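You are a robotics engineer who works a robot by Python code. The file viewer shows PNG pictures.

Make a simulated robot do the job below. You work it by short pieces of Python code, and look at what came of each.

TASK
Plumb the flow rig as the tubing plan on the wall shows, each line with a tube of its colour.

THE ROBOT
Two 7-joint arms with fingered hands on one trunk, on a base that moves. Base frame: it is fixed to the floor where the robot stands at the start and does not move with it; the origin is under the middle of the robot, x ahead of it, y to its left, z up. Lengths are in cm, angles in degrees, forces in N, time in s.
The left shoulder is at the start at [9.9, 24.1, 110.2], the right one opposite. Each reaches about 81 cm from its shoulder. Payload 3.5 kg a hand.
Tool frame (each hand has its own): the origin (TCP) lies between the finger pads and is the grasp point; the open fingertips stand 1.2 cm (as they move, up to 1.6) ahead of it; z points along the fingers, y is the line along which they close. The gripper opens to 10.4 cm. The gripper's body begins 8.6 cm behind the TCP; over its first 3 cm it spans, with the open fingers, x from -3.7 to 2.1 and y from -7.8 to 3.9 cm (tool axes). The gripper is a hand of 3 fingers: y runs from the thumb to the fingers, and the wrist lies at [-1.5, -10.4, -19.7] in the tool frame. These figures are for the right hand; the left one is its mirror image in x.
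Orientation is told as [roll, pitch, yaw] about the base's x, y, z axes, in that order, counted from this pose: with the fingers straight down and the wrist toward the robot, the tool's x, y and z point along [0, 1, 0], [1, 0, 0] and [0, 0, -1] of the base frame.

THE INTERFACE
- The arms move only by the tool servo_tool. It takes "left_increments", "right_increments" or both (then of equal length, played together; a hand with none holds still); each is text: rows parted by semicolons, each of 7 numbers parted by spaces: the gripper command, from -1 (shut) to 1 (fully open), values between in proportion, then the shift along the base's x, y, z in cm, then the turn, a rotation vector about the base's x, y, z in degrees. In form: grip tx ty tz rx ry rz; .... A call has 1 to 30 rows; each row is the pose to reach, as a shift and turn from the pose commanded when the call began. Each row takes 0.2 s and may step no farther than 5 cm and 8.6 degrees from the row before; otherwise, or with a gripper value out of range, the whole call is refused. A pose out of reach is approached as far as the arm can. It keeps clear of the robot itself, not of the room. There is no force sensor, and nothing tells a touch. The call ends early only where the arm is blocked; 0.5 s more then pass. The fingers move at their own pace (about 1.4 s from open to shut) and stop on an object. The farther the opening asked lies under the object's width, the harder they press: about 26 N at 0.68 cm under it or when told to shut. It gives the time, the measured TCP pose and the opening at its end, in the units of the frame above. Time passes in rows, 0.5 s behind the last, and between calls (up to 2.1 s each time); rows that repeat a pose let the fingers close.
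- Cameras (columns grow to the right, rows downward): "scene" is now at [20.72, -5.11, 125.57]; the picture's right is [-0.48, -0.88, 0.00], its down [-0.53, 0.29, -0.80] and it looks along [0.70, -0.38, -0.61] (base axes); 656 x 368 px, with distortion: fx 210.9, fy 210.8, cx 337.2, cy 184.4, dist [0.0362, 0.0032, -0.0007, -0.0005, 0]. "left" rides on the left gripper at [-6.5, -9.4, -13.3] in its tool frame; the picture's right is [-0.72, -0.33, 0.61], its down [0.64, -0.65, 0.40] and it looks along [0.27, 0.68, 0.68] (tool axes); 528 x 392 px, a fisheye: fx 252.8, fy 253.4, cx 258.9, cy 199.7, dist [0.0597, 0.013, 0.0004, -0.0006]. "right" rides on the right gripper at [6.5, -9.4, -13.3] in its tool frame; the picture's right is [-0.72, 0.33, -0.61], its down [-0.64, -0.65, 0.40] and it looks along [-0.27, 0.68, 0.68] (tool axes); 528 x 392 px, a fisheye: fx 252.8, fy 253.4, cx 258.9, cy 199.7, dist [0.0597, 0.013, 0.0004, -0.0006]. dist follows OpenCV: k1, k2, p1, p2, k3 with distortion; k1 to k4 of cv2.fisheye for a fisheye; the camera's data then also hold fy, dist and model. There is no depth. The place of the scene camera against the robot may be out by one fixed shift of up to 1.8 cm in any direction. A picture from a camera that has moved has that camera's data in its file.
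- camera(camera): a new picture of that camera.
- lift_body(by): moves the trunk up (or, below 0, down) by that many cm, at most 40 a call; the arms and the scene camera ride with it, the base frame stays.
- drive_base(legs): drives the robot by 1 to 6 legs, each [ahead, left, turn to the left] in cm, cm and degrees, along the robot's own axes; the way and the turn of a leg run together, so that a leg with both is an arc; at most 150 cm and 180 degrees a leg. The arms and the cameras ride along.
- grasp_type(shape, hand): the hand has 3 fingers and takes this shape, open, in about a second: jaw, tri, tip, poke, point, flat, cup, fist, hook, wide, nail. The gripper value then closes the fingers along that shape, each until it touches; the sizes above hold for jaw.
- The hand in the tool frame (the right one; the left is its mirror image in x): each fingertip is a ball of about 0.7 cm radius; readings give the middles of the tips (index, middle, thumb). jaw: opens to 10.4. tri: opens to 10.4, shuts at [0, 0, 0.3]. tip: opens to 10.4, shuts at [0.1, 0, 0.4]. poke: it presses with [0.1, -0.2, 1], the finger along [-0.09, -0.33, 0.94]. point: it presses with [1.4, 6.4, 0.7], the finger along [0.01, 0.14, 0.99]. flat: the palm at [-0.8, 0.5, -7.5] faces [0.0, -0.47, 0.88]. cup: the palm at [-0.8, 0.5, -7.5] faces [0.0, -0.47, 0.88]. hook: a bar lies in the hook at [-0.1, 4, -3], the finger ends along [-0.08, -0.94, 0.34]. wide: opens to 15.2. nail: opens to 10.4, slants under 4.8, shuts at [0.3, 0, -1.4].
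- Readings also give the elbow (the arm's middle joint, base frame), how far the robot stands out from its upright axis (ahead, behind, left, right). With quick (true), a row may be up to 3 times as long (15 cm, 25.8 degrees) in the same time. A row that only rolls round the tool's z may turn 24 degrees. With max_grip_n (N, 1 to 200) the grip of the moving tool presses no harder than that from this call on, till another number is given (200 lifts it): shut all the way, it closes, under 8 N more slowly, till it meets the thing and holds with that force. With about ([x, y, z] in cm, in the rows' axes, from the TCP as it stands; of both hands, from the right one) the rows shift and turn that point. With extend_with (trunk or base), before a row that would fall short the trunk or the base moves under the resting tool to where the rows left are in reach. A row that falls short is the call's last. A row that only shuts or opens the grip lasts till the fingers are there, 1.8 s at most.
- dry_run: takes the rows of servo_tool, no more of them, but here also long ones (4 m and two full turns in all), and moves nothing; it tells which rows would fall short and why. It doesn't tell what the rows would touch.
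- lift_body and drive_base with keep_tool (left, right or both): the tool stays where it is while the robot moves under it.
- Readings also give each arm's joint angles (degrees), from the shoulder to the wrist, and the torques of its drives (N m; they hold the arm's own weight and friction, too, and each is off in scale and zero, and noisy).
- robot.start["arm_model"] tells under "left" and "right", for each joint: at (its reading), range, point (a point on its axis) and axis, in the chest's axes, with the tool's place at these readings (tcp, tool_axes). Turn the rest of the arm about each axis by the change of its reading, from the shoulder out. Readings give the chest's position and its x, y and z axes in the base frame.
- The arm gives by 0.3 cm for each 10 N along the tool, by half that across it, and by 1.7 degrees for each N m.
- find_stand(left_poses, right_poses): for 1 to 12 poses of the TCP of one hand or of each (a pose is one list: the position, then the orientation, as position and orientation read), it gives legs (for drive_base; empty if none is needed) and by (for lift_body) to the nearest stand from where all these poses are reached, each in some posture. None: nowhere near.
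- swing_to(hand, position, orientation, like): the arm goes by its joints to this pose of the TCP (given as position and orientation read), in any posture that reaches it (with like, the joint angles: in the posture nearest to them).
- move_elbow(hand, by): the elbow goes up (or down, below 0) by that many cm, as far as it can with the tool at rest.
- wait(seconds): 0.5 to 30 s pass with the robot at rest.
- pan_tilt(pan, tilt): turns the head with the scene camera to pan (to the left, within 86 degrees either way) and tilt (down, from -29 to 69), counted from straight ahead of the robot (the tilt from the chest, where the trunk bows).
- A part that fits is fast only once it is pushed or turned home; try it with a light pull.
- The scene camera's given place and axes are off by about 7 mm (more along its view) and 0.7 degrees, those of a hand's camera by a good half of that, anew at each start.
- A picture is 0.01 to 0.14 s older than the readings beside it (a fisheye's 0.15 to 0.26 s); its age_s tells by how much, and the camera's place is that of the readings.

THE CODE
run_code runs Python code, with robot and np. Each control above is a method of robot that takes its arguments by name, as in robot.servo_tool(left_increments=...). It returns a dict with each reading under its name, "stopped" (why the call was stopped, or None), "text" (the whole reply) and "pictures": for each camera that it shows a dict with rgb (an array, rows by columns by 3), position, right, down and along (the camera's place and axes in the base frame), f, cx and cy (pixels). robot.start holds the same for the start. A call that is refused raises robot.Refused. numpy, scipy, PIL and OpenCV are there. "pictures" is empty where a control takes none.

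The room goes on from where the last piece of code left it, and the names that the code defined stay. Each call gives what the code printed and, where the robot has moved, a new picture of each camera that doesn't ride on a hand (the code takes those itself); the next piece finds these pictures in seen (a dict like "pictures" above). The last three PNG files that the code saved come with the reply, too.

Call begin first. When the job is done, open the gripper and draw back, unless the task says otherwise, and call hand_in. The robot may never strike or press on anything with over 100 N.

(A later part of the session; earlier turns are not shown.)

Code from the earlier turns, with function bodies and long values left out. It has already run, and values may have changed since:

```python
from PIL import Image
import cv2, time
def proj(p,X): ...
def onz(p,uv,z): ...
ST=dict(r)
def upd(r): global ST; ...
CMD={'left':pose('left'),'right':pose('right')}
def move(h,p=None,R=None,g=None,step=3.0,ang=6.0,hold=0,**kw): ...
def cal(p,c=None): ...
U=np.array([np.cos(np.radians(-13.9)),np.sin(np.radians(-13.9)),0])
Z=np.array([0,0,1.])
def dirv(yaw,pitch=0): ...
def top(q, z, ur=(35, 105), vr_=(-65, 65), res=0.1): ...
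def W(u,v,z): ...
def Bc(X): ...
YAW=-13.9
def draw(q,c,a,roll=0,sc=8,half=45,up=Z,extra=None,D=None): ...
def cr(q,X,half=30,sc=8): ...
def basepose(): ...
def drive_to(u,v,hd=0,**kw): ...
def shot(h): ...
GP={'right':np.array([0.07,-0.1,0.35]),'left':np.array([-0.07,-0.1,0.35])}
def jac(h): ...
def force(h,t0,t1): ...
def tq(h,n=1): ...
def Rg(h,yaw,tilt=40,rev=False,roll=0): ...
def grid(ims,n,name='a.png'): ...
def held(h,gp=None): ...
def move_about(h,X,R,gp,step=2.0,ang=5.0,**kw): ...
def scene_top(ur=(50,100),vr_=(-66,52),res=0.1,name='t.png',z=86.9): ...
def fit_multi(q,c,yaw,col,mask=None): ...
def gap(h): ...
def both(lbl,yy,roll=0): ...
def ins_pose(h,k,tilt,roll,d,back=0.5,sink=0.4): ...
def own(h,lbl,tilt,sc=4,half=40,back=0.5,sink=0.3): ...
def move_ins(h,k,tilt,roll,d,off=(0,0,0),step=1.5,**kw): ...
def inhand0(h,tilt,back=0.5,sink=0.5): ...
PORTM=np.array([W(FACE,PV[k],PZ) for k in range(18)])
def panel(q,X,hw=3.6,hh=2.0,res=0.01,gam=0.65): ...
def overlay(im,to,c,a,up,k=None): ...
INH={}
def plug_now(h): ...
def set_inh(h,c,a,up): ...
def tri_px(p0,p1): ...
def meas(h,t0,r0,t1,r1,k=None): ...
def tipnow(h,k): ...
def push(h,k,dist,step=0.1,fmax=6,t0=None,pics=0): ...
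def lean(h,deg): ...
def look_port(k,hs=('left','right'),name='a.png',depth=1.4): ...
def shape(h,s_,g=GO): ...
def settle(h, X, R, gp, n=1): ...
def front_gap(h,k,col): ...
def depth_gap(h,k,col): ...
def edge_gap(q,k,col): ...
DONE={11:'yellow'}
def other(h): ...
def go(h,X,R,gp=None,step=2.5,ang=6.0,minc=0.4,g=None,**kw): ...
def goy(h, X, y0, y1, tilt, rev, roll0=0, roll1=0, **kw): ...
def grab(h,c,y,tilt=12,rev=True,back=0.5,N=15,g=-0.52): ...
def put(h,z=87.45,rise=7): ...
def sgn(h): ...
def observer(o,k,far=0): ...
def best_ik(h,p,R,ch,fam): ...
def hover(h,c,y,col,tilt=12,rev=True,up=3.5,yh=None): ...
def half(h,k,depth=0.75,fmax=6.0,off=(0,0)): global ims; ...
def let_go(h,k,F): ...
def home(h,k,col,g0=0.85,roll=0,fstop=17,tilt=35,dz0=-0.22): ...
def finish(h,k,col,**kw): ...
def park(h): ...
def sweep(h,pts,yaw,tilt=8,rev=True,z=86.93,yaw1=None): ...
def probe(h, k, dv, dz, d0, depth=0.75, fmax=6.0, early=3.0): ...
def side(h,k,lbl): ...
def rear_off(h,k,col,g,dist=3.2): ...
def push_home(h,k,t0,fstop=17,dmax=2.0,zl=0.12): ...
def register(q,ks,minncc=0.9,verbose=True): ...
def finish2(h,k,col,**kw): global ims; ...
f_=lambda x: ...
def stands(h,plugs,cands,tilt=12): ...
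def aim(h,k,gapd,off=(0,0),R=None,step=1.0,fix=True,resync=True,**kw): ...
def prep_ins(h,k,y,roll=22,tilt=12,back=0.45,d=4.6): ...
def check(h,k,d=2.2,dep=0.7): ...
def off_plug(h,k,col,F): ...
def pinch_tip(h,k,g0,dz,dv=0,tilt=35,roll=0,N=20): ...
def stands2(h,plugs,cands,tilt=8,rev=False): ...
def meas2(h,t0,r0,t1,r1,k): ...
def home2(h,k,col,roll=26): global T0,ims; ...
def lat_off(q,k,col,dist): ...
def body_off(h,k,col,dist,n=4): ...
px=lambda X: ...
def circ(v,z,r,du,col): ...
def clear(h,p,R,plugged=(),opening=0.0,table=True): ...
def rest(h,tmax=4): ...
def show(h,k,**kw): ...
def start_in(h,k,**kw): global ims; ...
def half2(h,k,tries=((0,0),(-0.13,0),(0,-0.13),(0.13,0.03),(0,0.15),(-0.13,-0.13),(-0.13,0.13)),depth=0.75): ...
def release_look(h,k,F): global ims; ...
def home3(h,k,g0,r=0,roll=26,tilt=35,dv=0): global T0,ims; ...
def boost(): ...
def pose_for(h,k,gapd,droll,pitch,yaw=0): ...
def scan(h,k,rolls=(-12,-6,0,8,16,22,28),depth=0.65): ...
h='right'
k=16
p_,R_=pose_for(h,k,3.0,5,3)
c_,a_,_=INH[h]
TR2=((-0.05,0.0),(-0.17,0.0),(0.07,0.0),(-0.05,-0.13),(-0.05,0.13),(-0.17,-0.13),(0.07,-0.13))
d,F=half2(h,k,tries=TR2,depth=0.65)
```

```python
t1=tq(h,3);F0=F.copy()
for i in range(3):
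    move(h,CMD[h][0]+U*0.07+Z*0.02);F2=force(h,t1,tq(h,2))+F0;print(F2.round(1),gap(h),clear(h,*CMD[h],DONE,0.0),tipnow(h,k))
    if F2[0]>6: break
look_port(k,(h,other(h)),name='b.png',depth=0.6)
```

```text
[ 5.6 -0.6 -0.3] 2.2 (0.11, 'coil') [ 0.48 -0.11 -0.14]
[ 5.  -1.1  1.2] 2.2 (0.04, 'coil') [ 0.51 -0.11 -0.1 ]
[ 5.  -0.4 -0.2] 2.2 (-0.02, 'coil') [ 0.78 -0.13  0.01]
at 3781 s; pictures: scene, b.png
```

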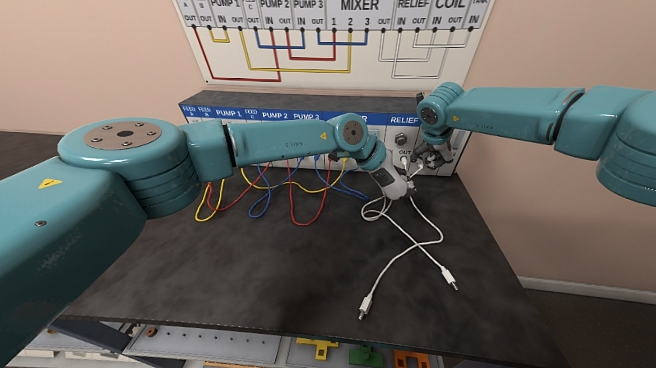

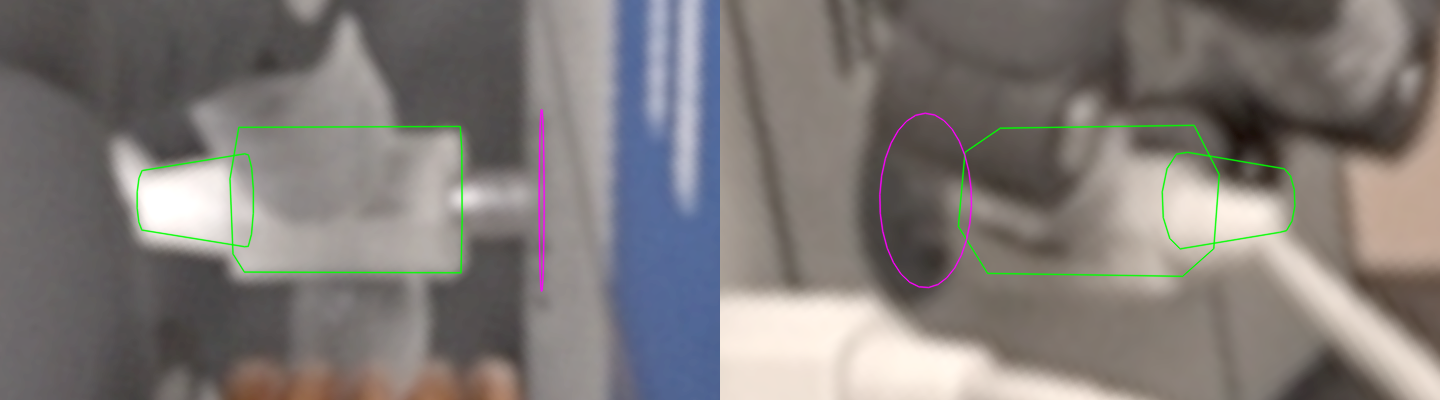

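```python
release_look(h,k,F2)
```

```text
at 3794 s; pictures: scene, a.png
```

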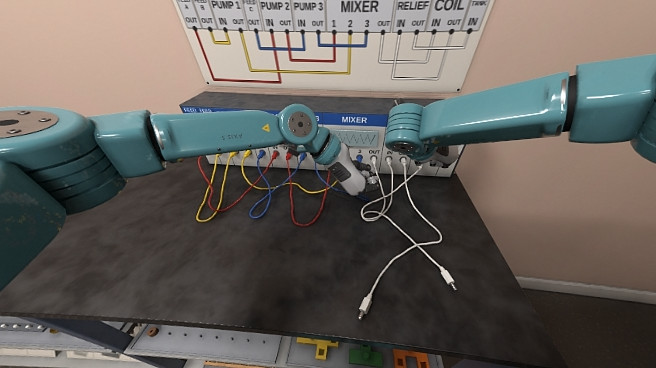

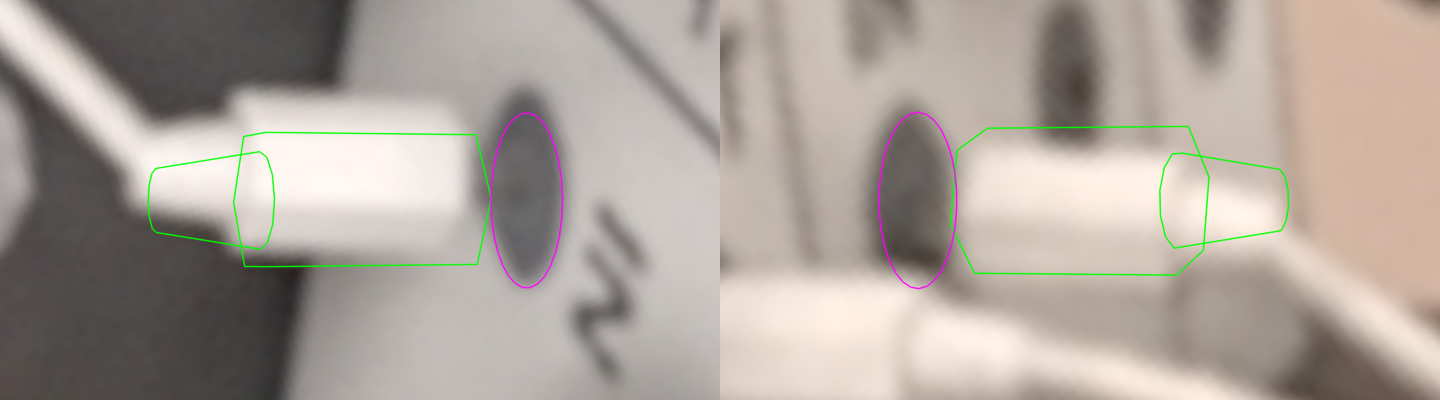

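```python
home3(h,k,0.83,-0.12,roll=0,tilt=38,dv=0.1)
```

```text
clear 0 (0.6, 'plug15') clear 0 (0.6, 'plug15') 
bias [-0.04  0.09  0.08]
pinched 2.17 [-0.1 -0.1  0.1] [ 0.  -0.1  0.2]
d 1.60 3/0/0 3/0/0 3/0/0 3/0/1 5/-0/0 6/0/0 7/1/0 9/-0/-0 10/0/-1 9/1/0 10/1/-0 12/0/-2 9/-0/-1 8/-1/-0 10/0/-0 10/1/-0 12/1/-1 15/2/-1 16/1/-2 17/1/-2 gap 2.04 tot [-0.  0.]
gaps [0.27, 0.12]
at 3832 s; pictures: scene, b.png, a.png
```

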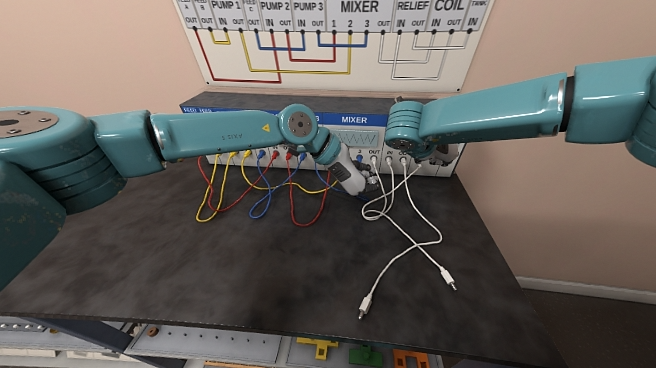

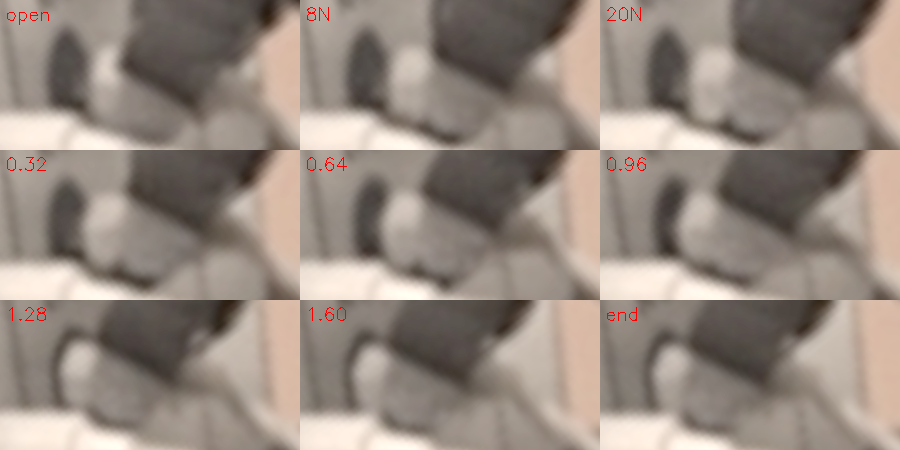

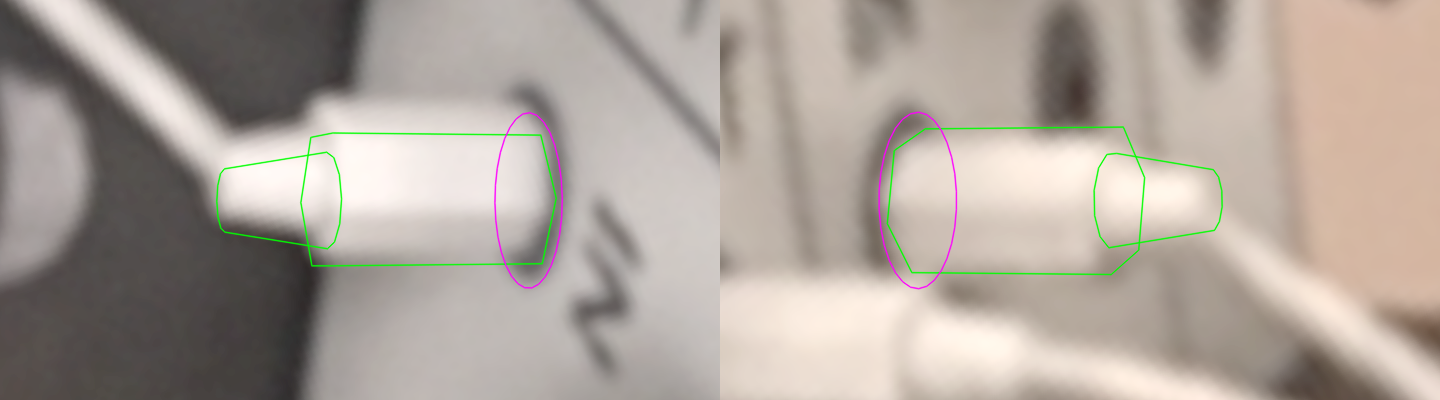

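```python
DONE[16]='white';park('right')
go('left',W(70,2,112),Rg('left',-35,20,True),gp=np.zeros(3))
q=scene_top((48,100),(-68,-18),0.06)
print(PORTM.shape,[round(Bc(PORTM[i])[1],2) for i in range(18)])
stands('right',[(63.3,-52,-153),(55.7,-36.5,-197)],[basepose(),(18,-30,5),(15,-25,5)],20)
```

```text
(18, 3) [np.float64(13.95), np.float64(9.55), np.float64(5.12), np.float64(0.85), np.float64(-3.57), np.float64(-7.98), np.float64(-12.25), np.float64(-16.73), np.float64(-21.08), np.float64(-25.61), np.float64(-29.95), np.float64(-34.3), np.float64(-38.66), np.float64(-43.12), np.float64(-47.54), np.float64(-52.08), np.float64(-56.34), np.float64(-60.46)]
(np.float64(21.51976368243077), np.float64(-34.881811464606216), 5.300000000000001) [35, 8]
(18, -30, 5) [27, 2]
(15, -25, 5) [20, 12]
at 3845 s; pictures: scene, t.png
```

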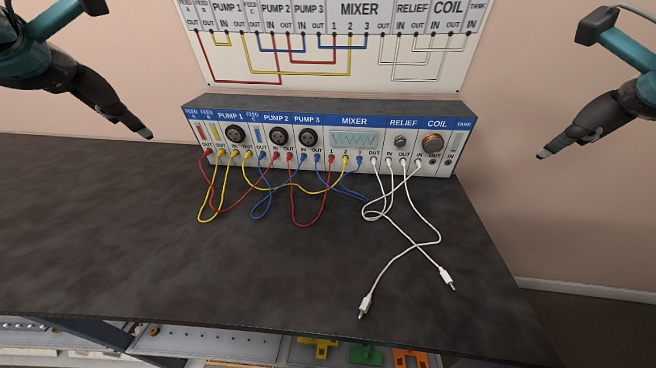

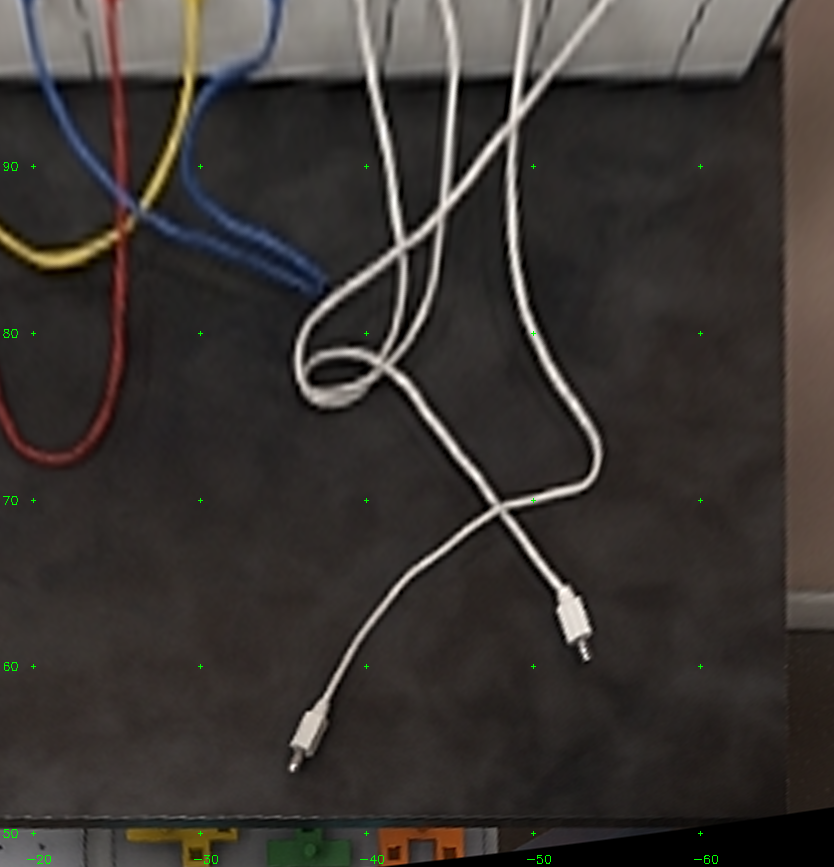

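```python
h='right';ims=[]
go(h,W(68,-54,104),Rg(h,-40,15,True),gp=np.zeros(3))
go(h,W(66,-52,100),Rg(h,-130,19,True),gp=np.zeros(3))
c,y,e=hover(h,W(63,-52.4,87),-160,'white',tilt=20);grid(ims,2);print(ST['right_joint angles'],Bc(ST['right_elbow']))
```

```text
plug [ 61.87 -52.09  87.  ] -170.1 fit 0.321
[114.4, 46.1, -122.3, 92.5, -36.8, 71.6, 107.9] [ 56.82 -75.63 117.05]
at 3858 s; pictures: scene, a.png
```

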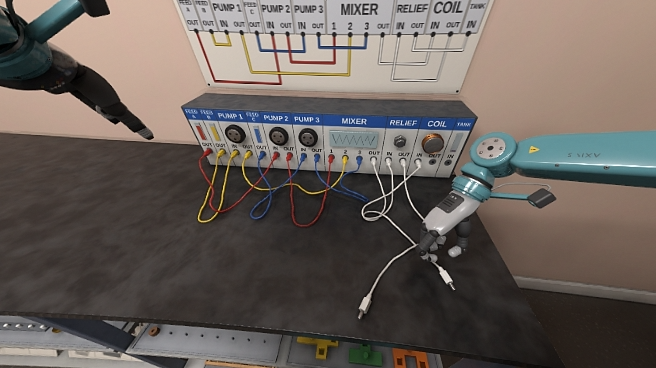

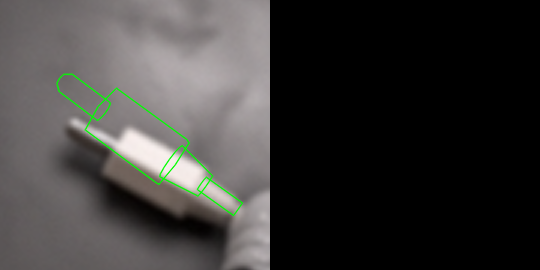

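```python
q=cal(shot(h));lo=(proj(q,c)-45).astype(int)
def manual(q,lo,tip,rear,sc=3):
    T=onz(q,lo+(np.array(tip)-sc/2+.5)/sc,86.9);B=onz(q,lo+(np.array(rear)-sc/2+.5)/sc,86.9)
    a=Bc(T-B);y=np.degrees(np.arctan2(a[1],a[0]));c=(T+B)/2-(T-B)/np.linalg.norm(T-B)*0.15;c[2]=87
    print('len',np.linalg.norm(T-B),Bc(c),y);return c,y
c1,y1=manual(q,lo,(72,127),(213,197))
ims=[draw(q,c1,dirv(y1+YAW),half=45,sc=6)];grid(ims,1)
```

```text
len 3.9205090561012677 [ 62.59 -52.4   87.  ] -158.52489350982677
at 3858 s; pictures: a.png
```

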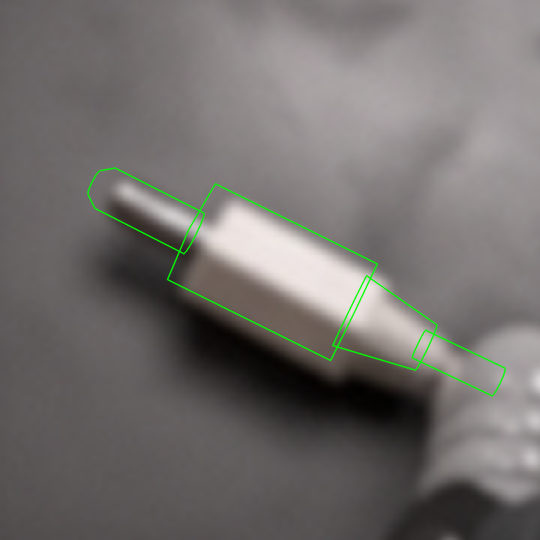

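```python
c=onz(q,proj(q,c1)+np.array([2.5,2.5]),87.0);y=y1;print(Bc(c))
ims=[draw(q,c,dirv(y+YAW),half=45,sc=3)]
grab(h,c,y,tilt=20,back=0.55);grid(ims,2,'b.png')
go(h,W(63.5,-55,89.5),Rg(h,-135,20,True),step=1.0,ang=4)
go(h,W(66.5,-58.5,89.5),Rg(h,-100,20,True),step=1.0,ang=4)
go(h,W(73,-60.5,90),Rg(h,-65,20,True,8),step=1.0,ang=4);print(gap(h))
go(h,W(80,-59.5,91),Rg(h,-30,20,True,14),step=1.0,ang=4);print(gap(h),ST['right_joint angles'])
q=cal(shot(h));Image.fromarray(cr(q,held(h),half=100,sc=3)).save('a.png')
```

```text
[ 62.86 -52.4   87.  ]
touch dz -0.25 [0.2, 0.1, -0.2, -0.3, -1.3, -3.0] z 86.83
gap 2.45 2.37
2.39
2.39 [118.8, 33.3, -124.9, 91.6, -92.5, 89.2, 8.6]
at 3881 s; pictures: scene, b.png, a.png
```

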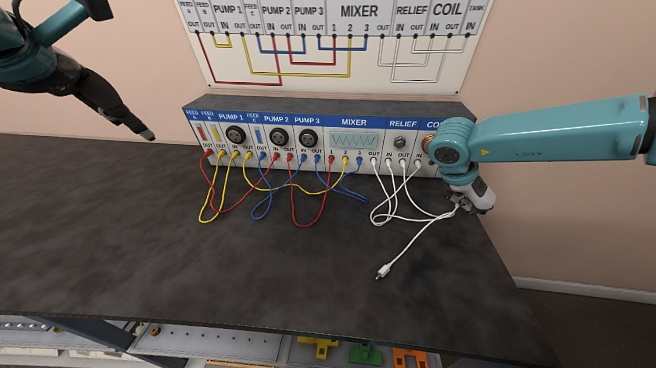

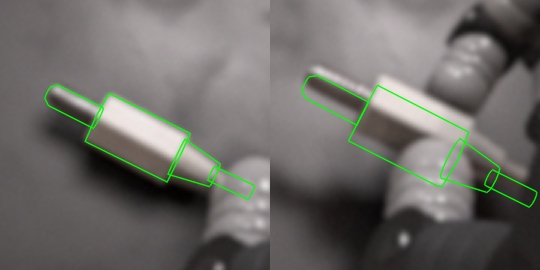

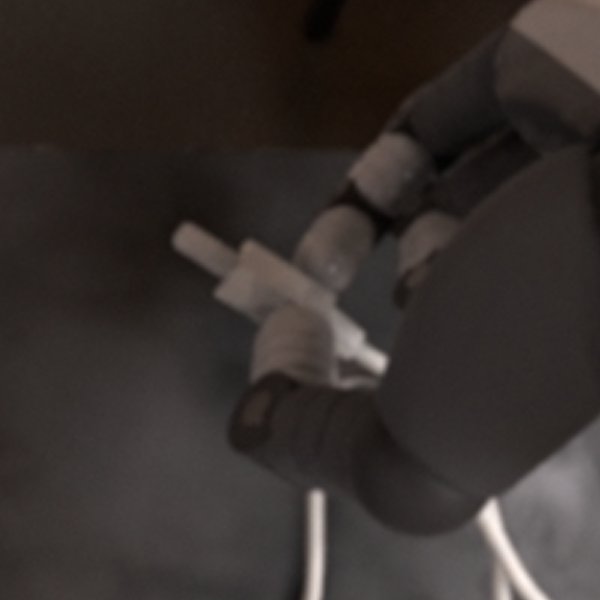

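```python
k=17;PITCH=0
drive_to(22,-35,2,keep_tool='right')
prep_ins(h,k,-30,tilt=20,roll=16,back=0.7);boost()
```

```text
base [ 22.1 -34.6   2.1]
gap 2.26 [114.1, 23.7, -119.3, 70.6, -97.8, 77.2, -31.3]
reg [18] [ 0.05 -0.02  0.14  0.04  0.01 -0.01] res 0.03
model tip/rear px [[[510, 199], [70, 202]], [[944, 201], [1360, 199]]]
at 3899 s; pictures: scene, a.png, b.png
```

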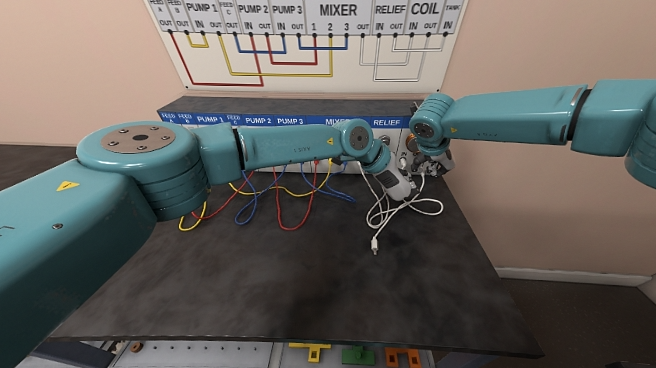

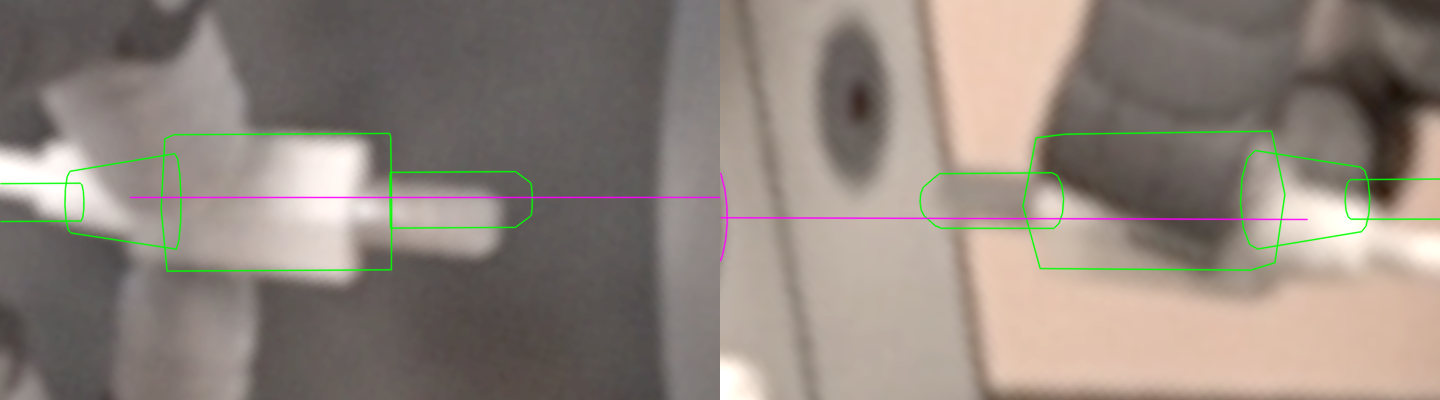

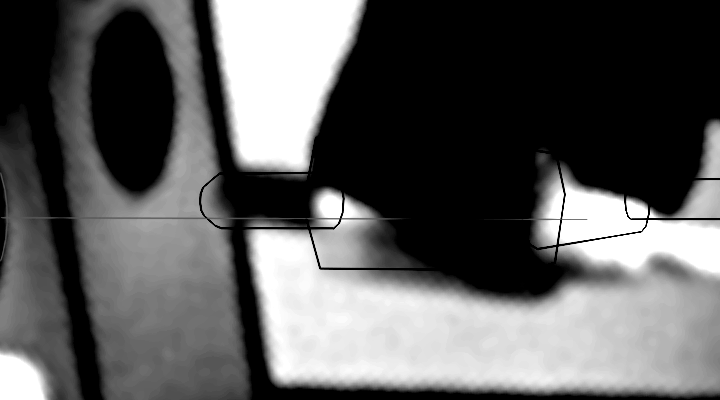

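```python
meas(h,(482,223),(45,180),(960,195),(1370,238),k)
scan(h,k,rolls=(-10,-5,0,5,10,20,35,45),depth=0.6)
for yw in (0,-2,-4): print(yw,[(dr,clear(h,*pose_for(h,k,-0.6,dr,3,yw),DONE,0.2)) for dr in (-5,0,5)])
```

```text
len 4.44 yaw -4.6 pitch 3.9 in-hand [ 0.36 -0.11  0.63] [0.96 0.06 0.26]
tip-port [-3.14 -0.15  0.24]
1.5 [(-10, 0.13, 'plug16'), (-5, 0.21, 'coil'), (0, 0.22, 'coil'), (5, 0.22, 'coil'), (10, 0.21, 'coil'), (20, 0.13, 'coil'), (35, 0.11, 'coil'), (45, 0.22, 'coil')]
3 [(-10, 0.08, 'plug16'), (-5, 0.34, 'coil'), (0, 0.36, 'coil'), (5, 0.36, 'coil'), (10, 0.33, 'coil'), (20, 0.24, 'coil'), (35, 0.24, 'coil'), (45, 0.34, 'coil')]
0 [(-5, (0.34, 'coil')), (0, (0.36, 'coil')), (5, (0.36, 'coil'))]
-2 [(-5, (0.24, 'coil')), (0, (0.26, 'coil')), (5, (0.28, 'coil'))]
-4 [(-5, (0.12, 'coil')), (0, (0.17, 'coil')), (5, (0.19, 'coil'))]
at 3899 s; pictures: none, as the robot has not moved
```

```python
p_,R_=pose_for(h,k,3.0,3,2.5);c_,a_,_=INH[h]
move_about(h,PORTM[k-1]-U*3.0,R_,c_+a_*2.5,step=1,ang=3)
PITCH=2.5;check(h,k,1.6,0.65);boost()
```

```text
reg [18] [ 0.05 -0.02  0.12  0.03  0.01 -0.01] res 0.03
model tip/rear px [[[511, 202], [74, 196]], [[947, 194], [1357, 212]]]
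(0.27, 'coil') [112.5, 23.9, -117.1, 64.9, -95.6, 74.3, -41.1] 2.34
at 3904 s; pictures: scene, a.png, b.png
```

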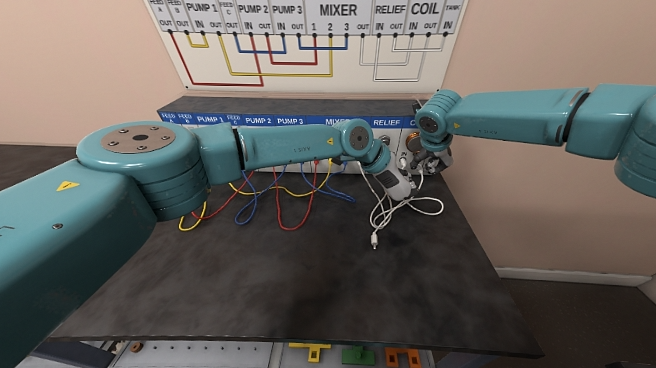

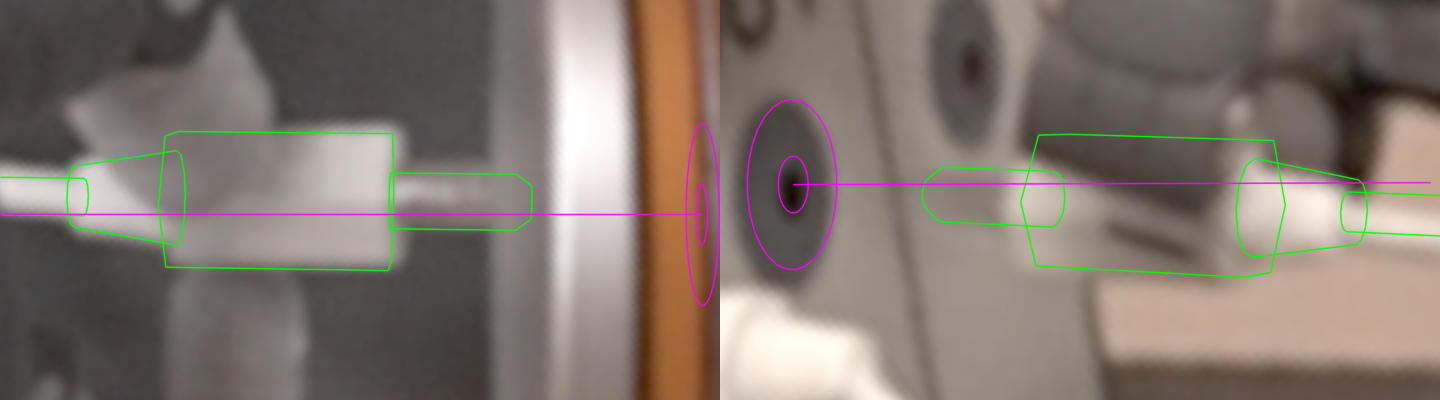

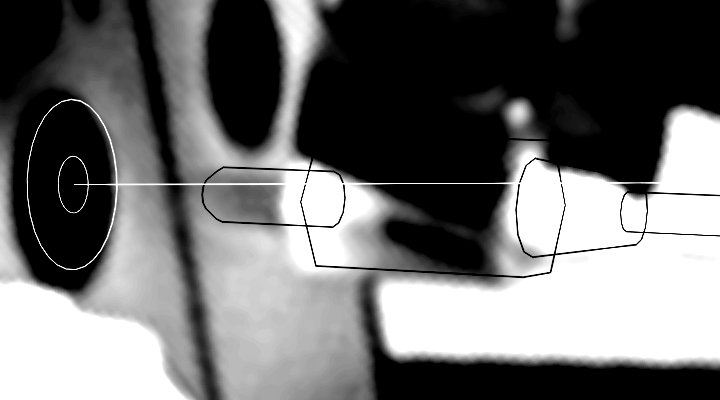

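```python
meas2(h,(522,196),(80,197),(938,199),(1353,214),k)
TR3=((-0.1,0.03),(0.03,0.03),(-0.22,0.03),(-0.1,-0.1),(-0.1,0.16),(0.03,-0.1),(0.03,0.16))
d,F=half2(h,k,tries=TR3,depth=0.65)
look_port(k,(h,other(h)),depth=0.6)
```

```text
len 4.45 yaw 0.7 pitch 2.2 in-hand [ 0.45 -0.1   0.69] [0.96 0.05 0.26]
tip-port [-1.58  0.14 -0.11]
bias [ 0.07 -0.04 -0.08]
-0.5:[ 0.1 -0.1 -0.3] -0.3:[ 0.1  0.  -0. ] -0.1:[0.9 0.  0.2] 0.0:[1.5 0.3 0. ] 0.1:[2.7 0.3 0.5] 0.2:[4.2 0.3 0.6] tip [ 0.2  -0.15  0.07]
-0.5:[0.1 0.1 0. ] -0.3:[ 0.1  0.1 -0.1] -0.1:[ 0.2  0.1 -0.1] 0.0:[ 0.5 -0.1 -0.2] 0.1:[0.1 0.2 0.2] 0.2:[0.1 0.  0.2] 0.3:[3.1 0.3 0.7] 0.4:[6.  0.2 0.8] tip [ 0.22 -0.01  0.04]
-0.5:[-0.1 -0.2  0.1] -0.3:[-0.1 -0.1  0. ] -0.1:[0.1 0.  0. ] 0.0:[-0.  -0.1  0.1] 0.1:[ 0.3 -0.3 -0.5] 0.2:[ 1.7 -0.1  0.3] 0.3:[ 2.6 -0.7  0.3] 0.4:[ 3.8 -1.1  0.2] tip [ 0.21 -0.19  0.15]
-0.5:[-0.2 -0.2  0.1] -0.3:[-0.1 -0.2  0.2] -0.1:[-0.  -0.2  0.1] 0.0:[-0.  -0.1 -0.1] 0.1:[ 0.1 -0.2 -0. ] 0.2:[ 0.  -0.1  0.3] 0.3:[ 1.8 -0.3  0.6] 0.4:[5.2 1.7 1.3] tip [ 0.19 -0.3  -0.02]
-0.5:[0.3 0.1 0. ] -0.3:[ 0.3  0.  -0.2] -0.1:[ 0.4 -0.  -0. ] 0.0:[ 0.4 -0.2 -0.2] 0.1:[ 0.4 -0.  -0.2] 0.2:[ 0.3 -0.1 -0.1] 0.3:[ 0.3  0.  -0.2] 0.4:[ 0.6 -0.1  0.1] 0.5:[ 1.2 -0.2 -0. ] 0.6:[ 1.6 -0.2 -0.2] 0.7:[ 2.9  0.  -0.3] tip [ 0.84 -0.21  0.21]
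clear (0.29, 'coil') gap 2.25
at 3963 s; pictures: scene, a.png
```

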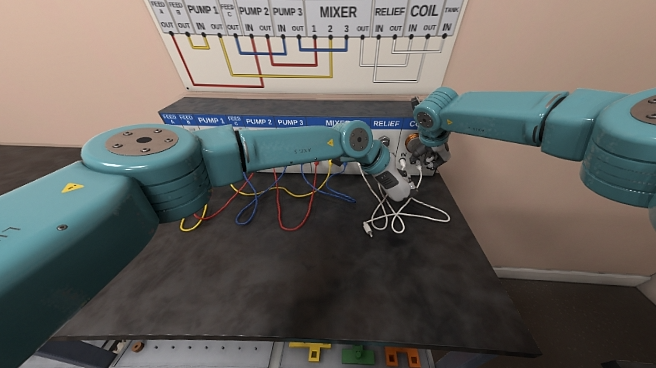

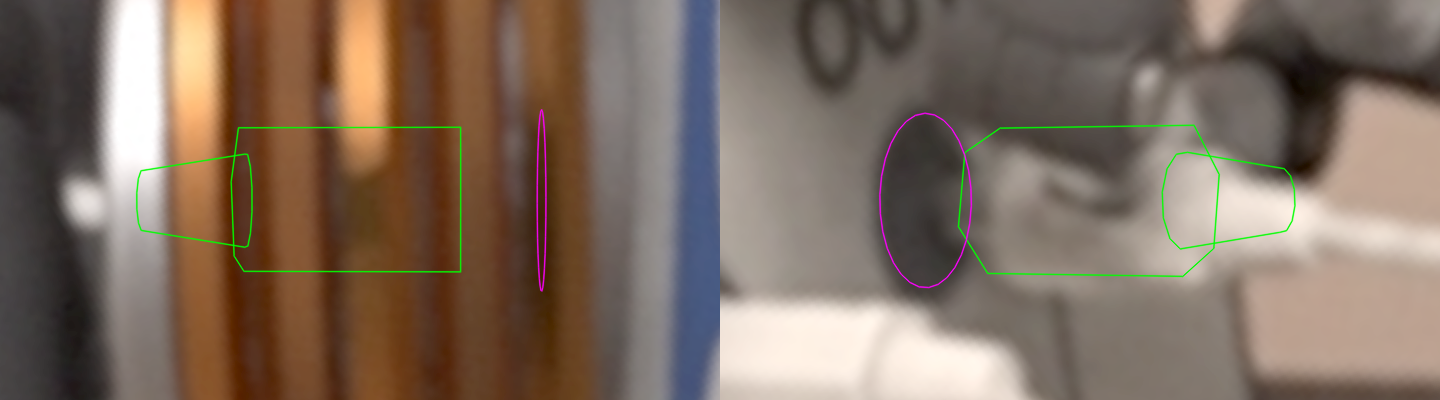

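```python
t1=tq(h,3);F0=F.copy()
for i in range(4):
    move(h,CMD[h][0]+U*0.075+Z*0.02);F2=force(h,t1,tq(h,2))+F0;print(F2.round(1),gap(h),clear(h,*CMD[h],DONE,0.0),tipnow(h,k))
    if F2[0]>5.5: break
look_port(k,(other(h),),name='b.png',depth=0.6)
```

```text
[ 3.4 -0.1 -0.6] 2.16 (0.21, 'coil') [ 0.87 -0.22  0.22]
[ 3.6 -0.  -0.3] 2.16 (0.14, 'coil') [ 0.88 -0.22  0.23]
[ 4.3  0.2 -0.3] 2.1 (0.06, 'coil') [ 0.72 -0.1   0.24]
[ 3.5  0.6 -0.3] 2.1 (-0.02, 'coil') [ 0.99 -0.23  0.32]
at 3968 s; pictures: scene, b.png
```

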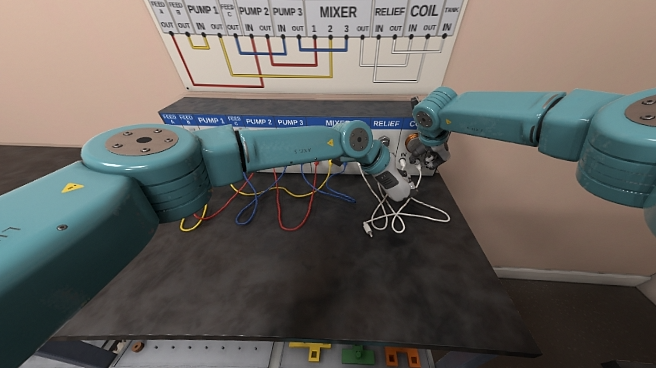

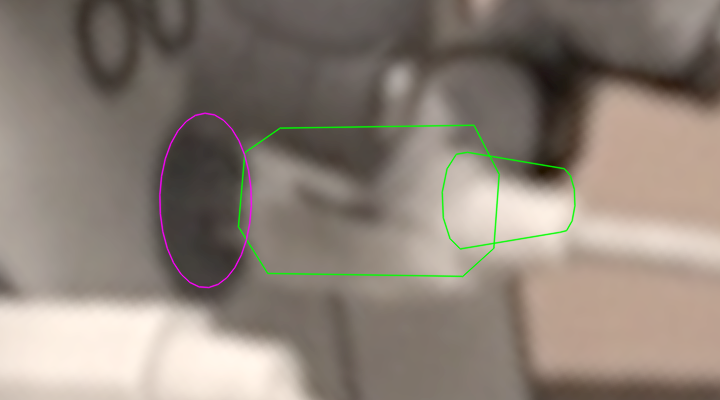

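```python
release_look(h,k,F2)
```

```text
at 3983 s; pictures: scene, a.png
```

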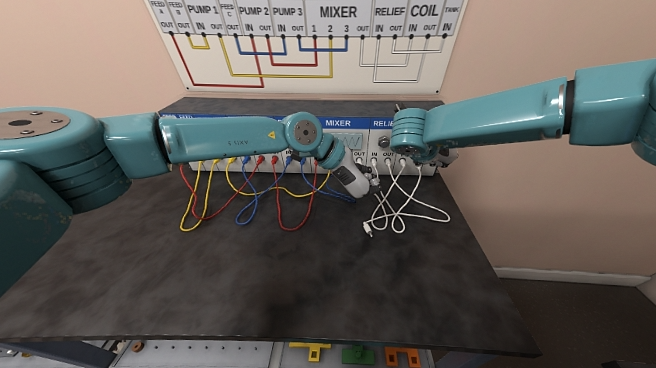

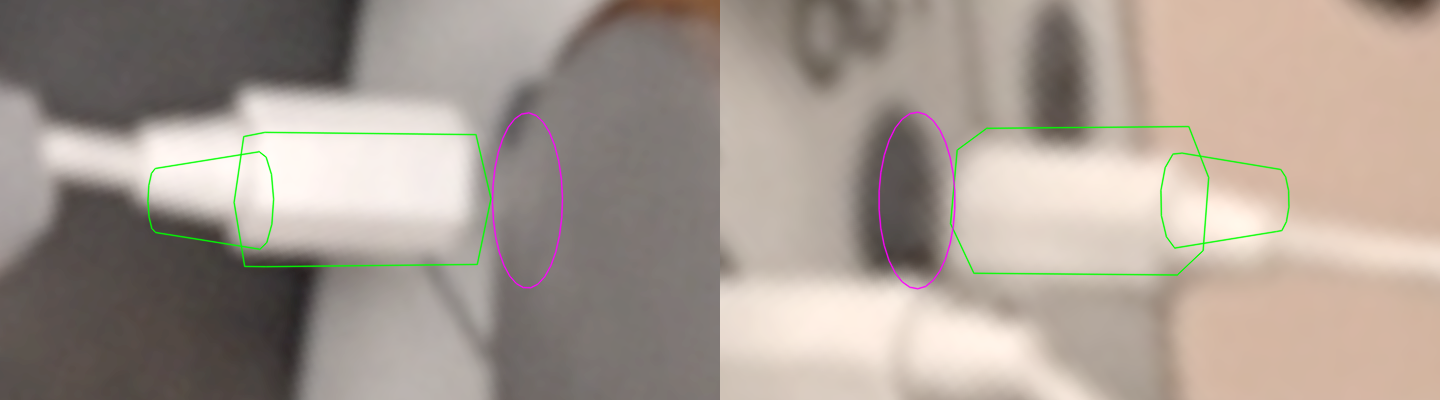

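```python
rs=[]
for i in range(4):
    move(h,CMD[h][0]+Z*0.3*(-1)**i);upd(robot.wait(seconds=0.6))
    r,sd=lat_off(cal(shot(h)),k,'white',2.7);rs.append(r)
print(np.round(rs,2),sd)
for tl in (35,38,42,46): 
    Rt=Rg(h,0,tl,True,0);print(tl,clear(h,PORTM[k-1]-U*1.2-Rt@GP[h],Rt,DONE,0))
```

```text
[0.19 0.25 0.27 0.11] [ 0.88 -0.48]
35 (0.55, 'plug16')
38 (0.5, 'plug16')
42 (0.44, 'plug16')
46 (0.38, 'plug16')
at 3988 s; pictures: scene
```

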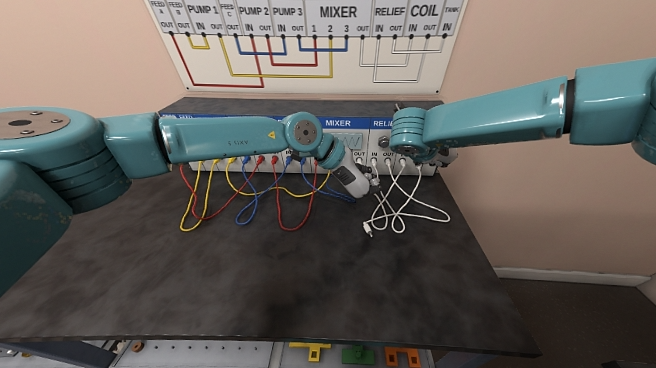

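```python
home3(h,k,0.8,-0.22,roll=0,tilt=38,dv=0.12)
```

```text
clear 0 (0.5, 'plug16') clear 0 (0.5, 'plug16') 
bias [-0.07  0.06  0.03]
pinched 2.22 [-0.3  0.2  0. ] [-0.5  0.5 -0.1]
d 1.52 1/0/-0 2/0/0 3/1/0 5/1/-0 5/2/0 7/1/-0 7/1/0 8/1/-0 10/1/-0 11/1/-0 11/0/0 8/1/-0 8/0/-0 9/0/-0 11/0/-1 11/0/-1 14/0/-1 16/-1/-1 17/-1/-1 gap 2.15 tot [-0.03  0.  ]
gaps [0.63, 0.25]
at 4025 s; pictures: scene, b.png, a.png
```

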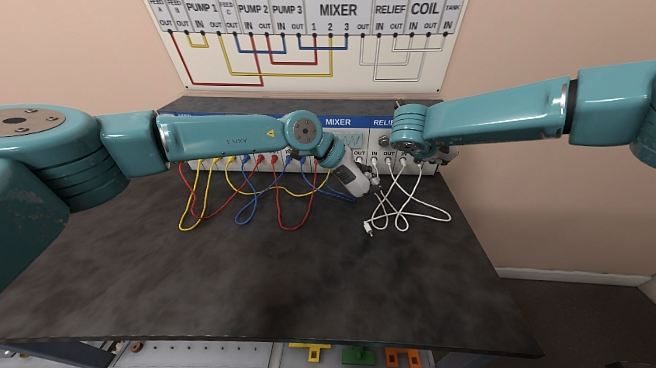

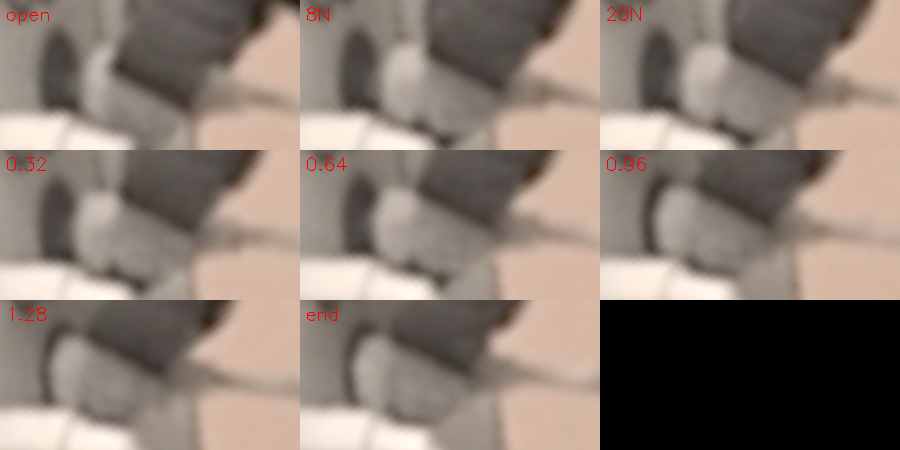

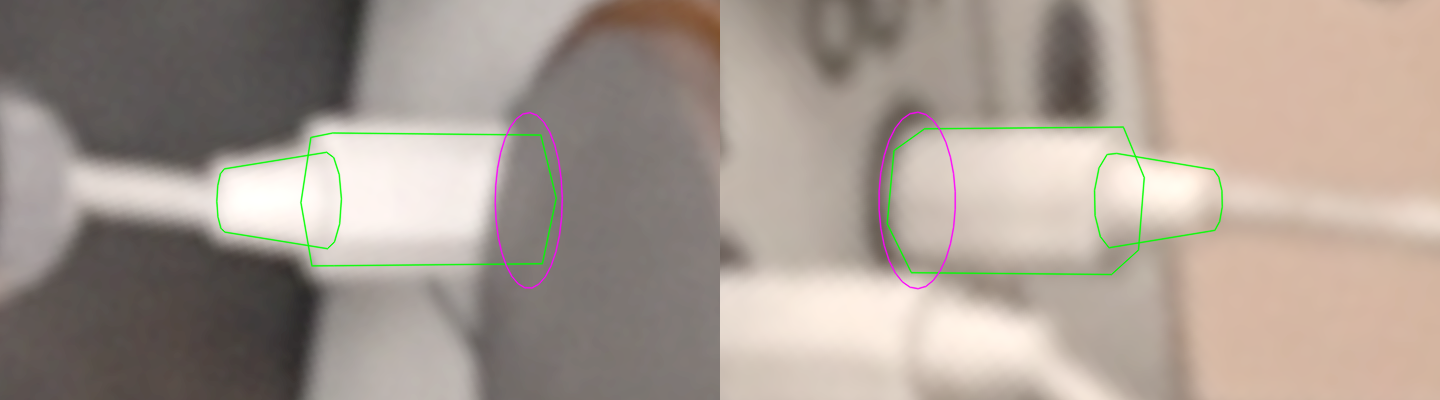

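```python
DONE[17]='white';park('right')
go('left',W(70,0,112),Rg('left',-35,20,True),gp=np.zeros(3))
q=scene_top((60,100),(-68,-28),0.045)
go(h,W(72,-52,100),Rg(h,0,25,True),gp=np.zeros(3));upd(robot.wait(seconds=1.0))
q=cal(shot(h));Image.fromarray(q['rgb']).resize((1320,980),Image.BICUBIC).save('a.png')
```

```text
at 4041 s; pictures: scene, t.png, a.png
```

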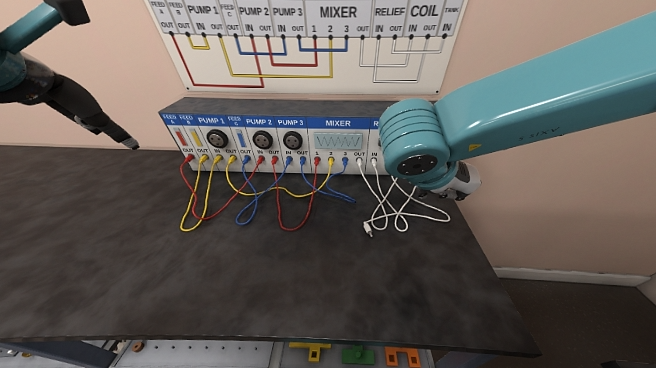

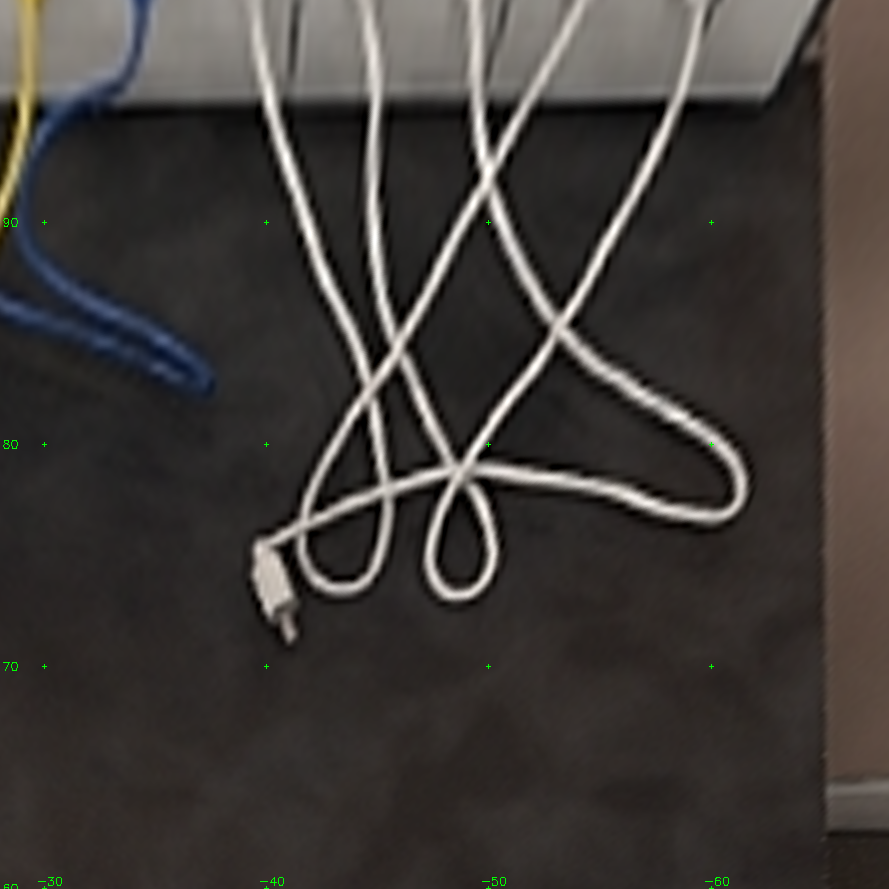

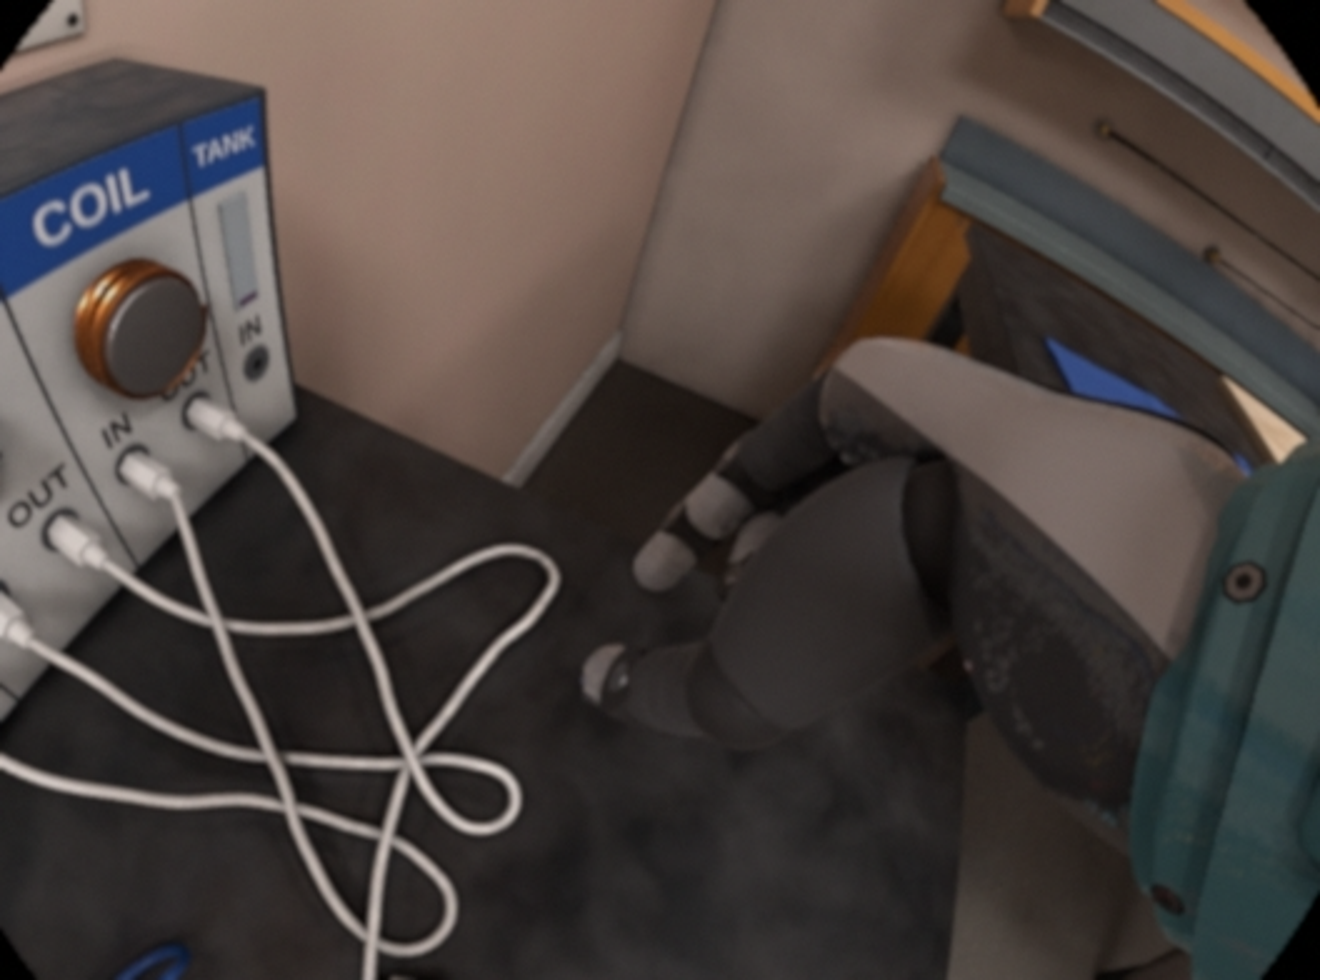

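```python
h='right';ims=[]
drive_to(21,-25,5)
c0=W(74,-40.3,87);y0=-162
go(h,W(72,-44,102),Rg(h,-60,12,True),gp=np.zeros(3))
go(h,W(74,-41,98),Rg(h,-135,8,True),gp=np.zeros(3),g=-0.55,max_grip_n=200)
go(h,c0-dirv(y0+YAW)*2.2+Z*4.5,Rg(h,y0,8,True),gp=GP[h]);upd(robot.wait(seconds=1.0))
q=cal(shot(h));im=top(q,87.0,(66,82),(-50,-34),0.025).copy()
for u in range(68,82,2):
    for v in range(-48,-34,2): cv2.drawMarker(im,(int((-34-v)/0.025),int((82-u)/0.025)),(0,255,0),cv2.MARKER_CROSS,5,1)
Image.fromarray(im).save('a.png');print(ST['right_joint angles'],ST['right_shape'])
try:
    c,y,e=fit_multi(q,c0,y0,'white');print(Bc(c),y,e);Image.fromarray(draw(q,c,dirv(y+YAW),half=45,sc=4)).save('b.png')
except Exception as ex: print(ex)
```

```text
base [ 20.9 -25.5   4.4]
[117.0, 30.9, -126.3, 66.6, -25.4, 73.3, 93.9] tip
[ 73.47 -40.14  87.  ] -164.679740544833 0.2817451788310791
at 4051 s; pictures: scene, a.png, b.png
```

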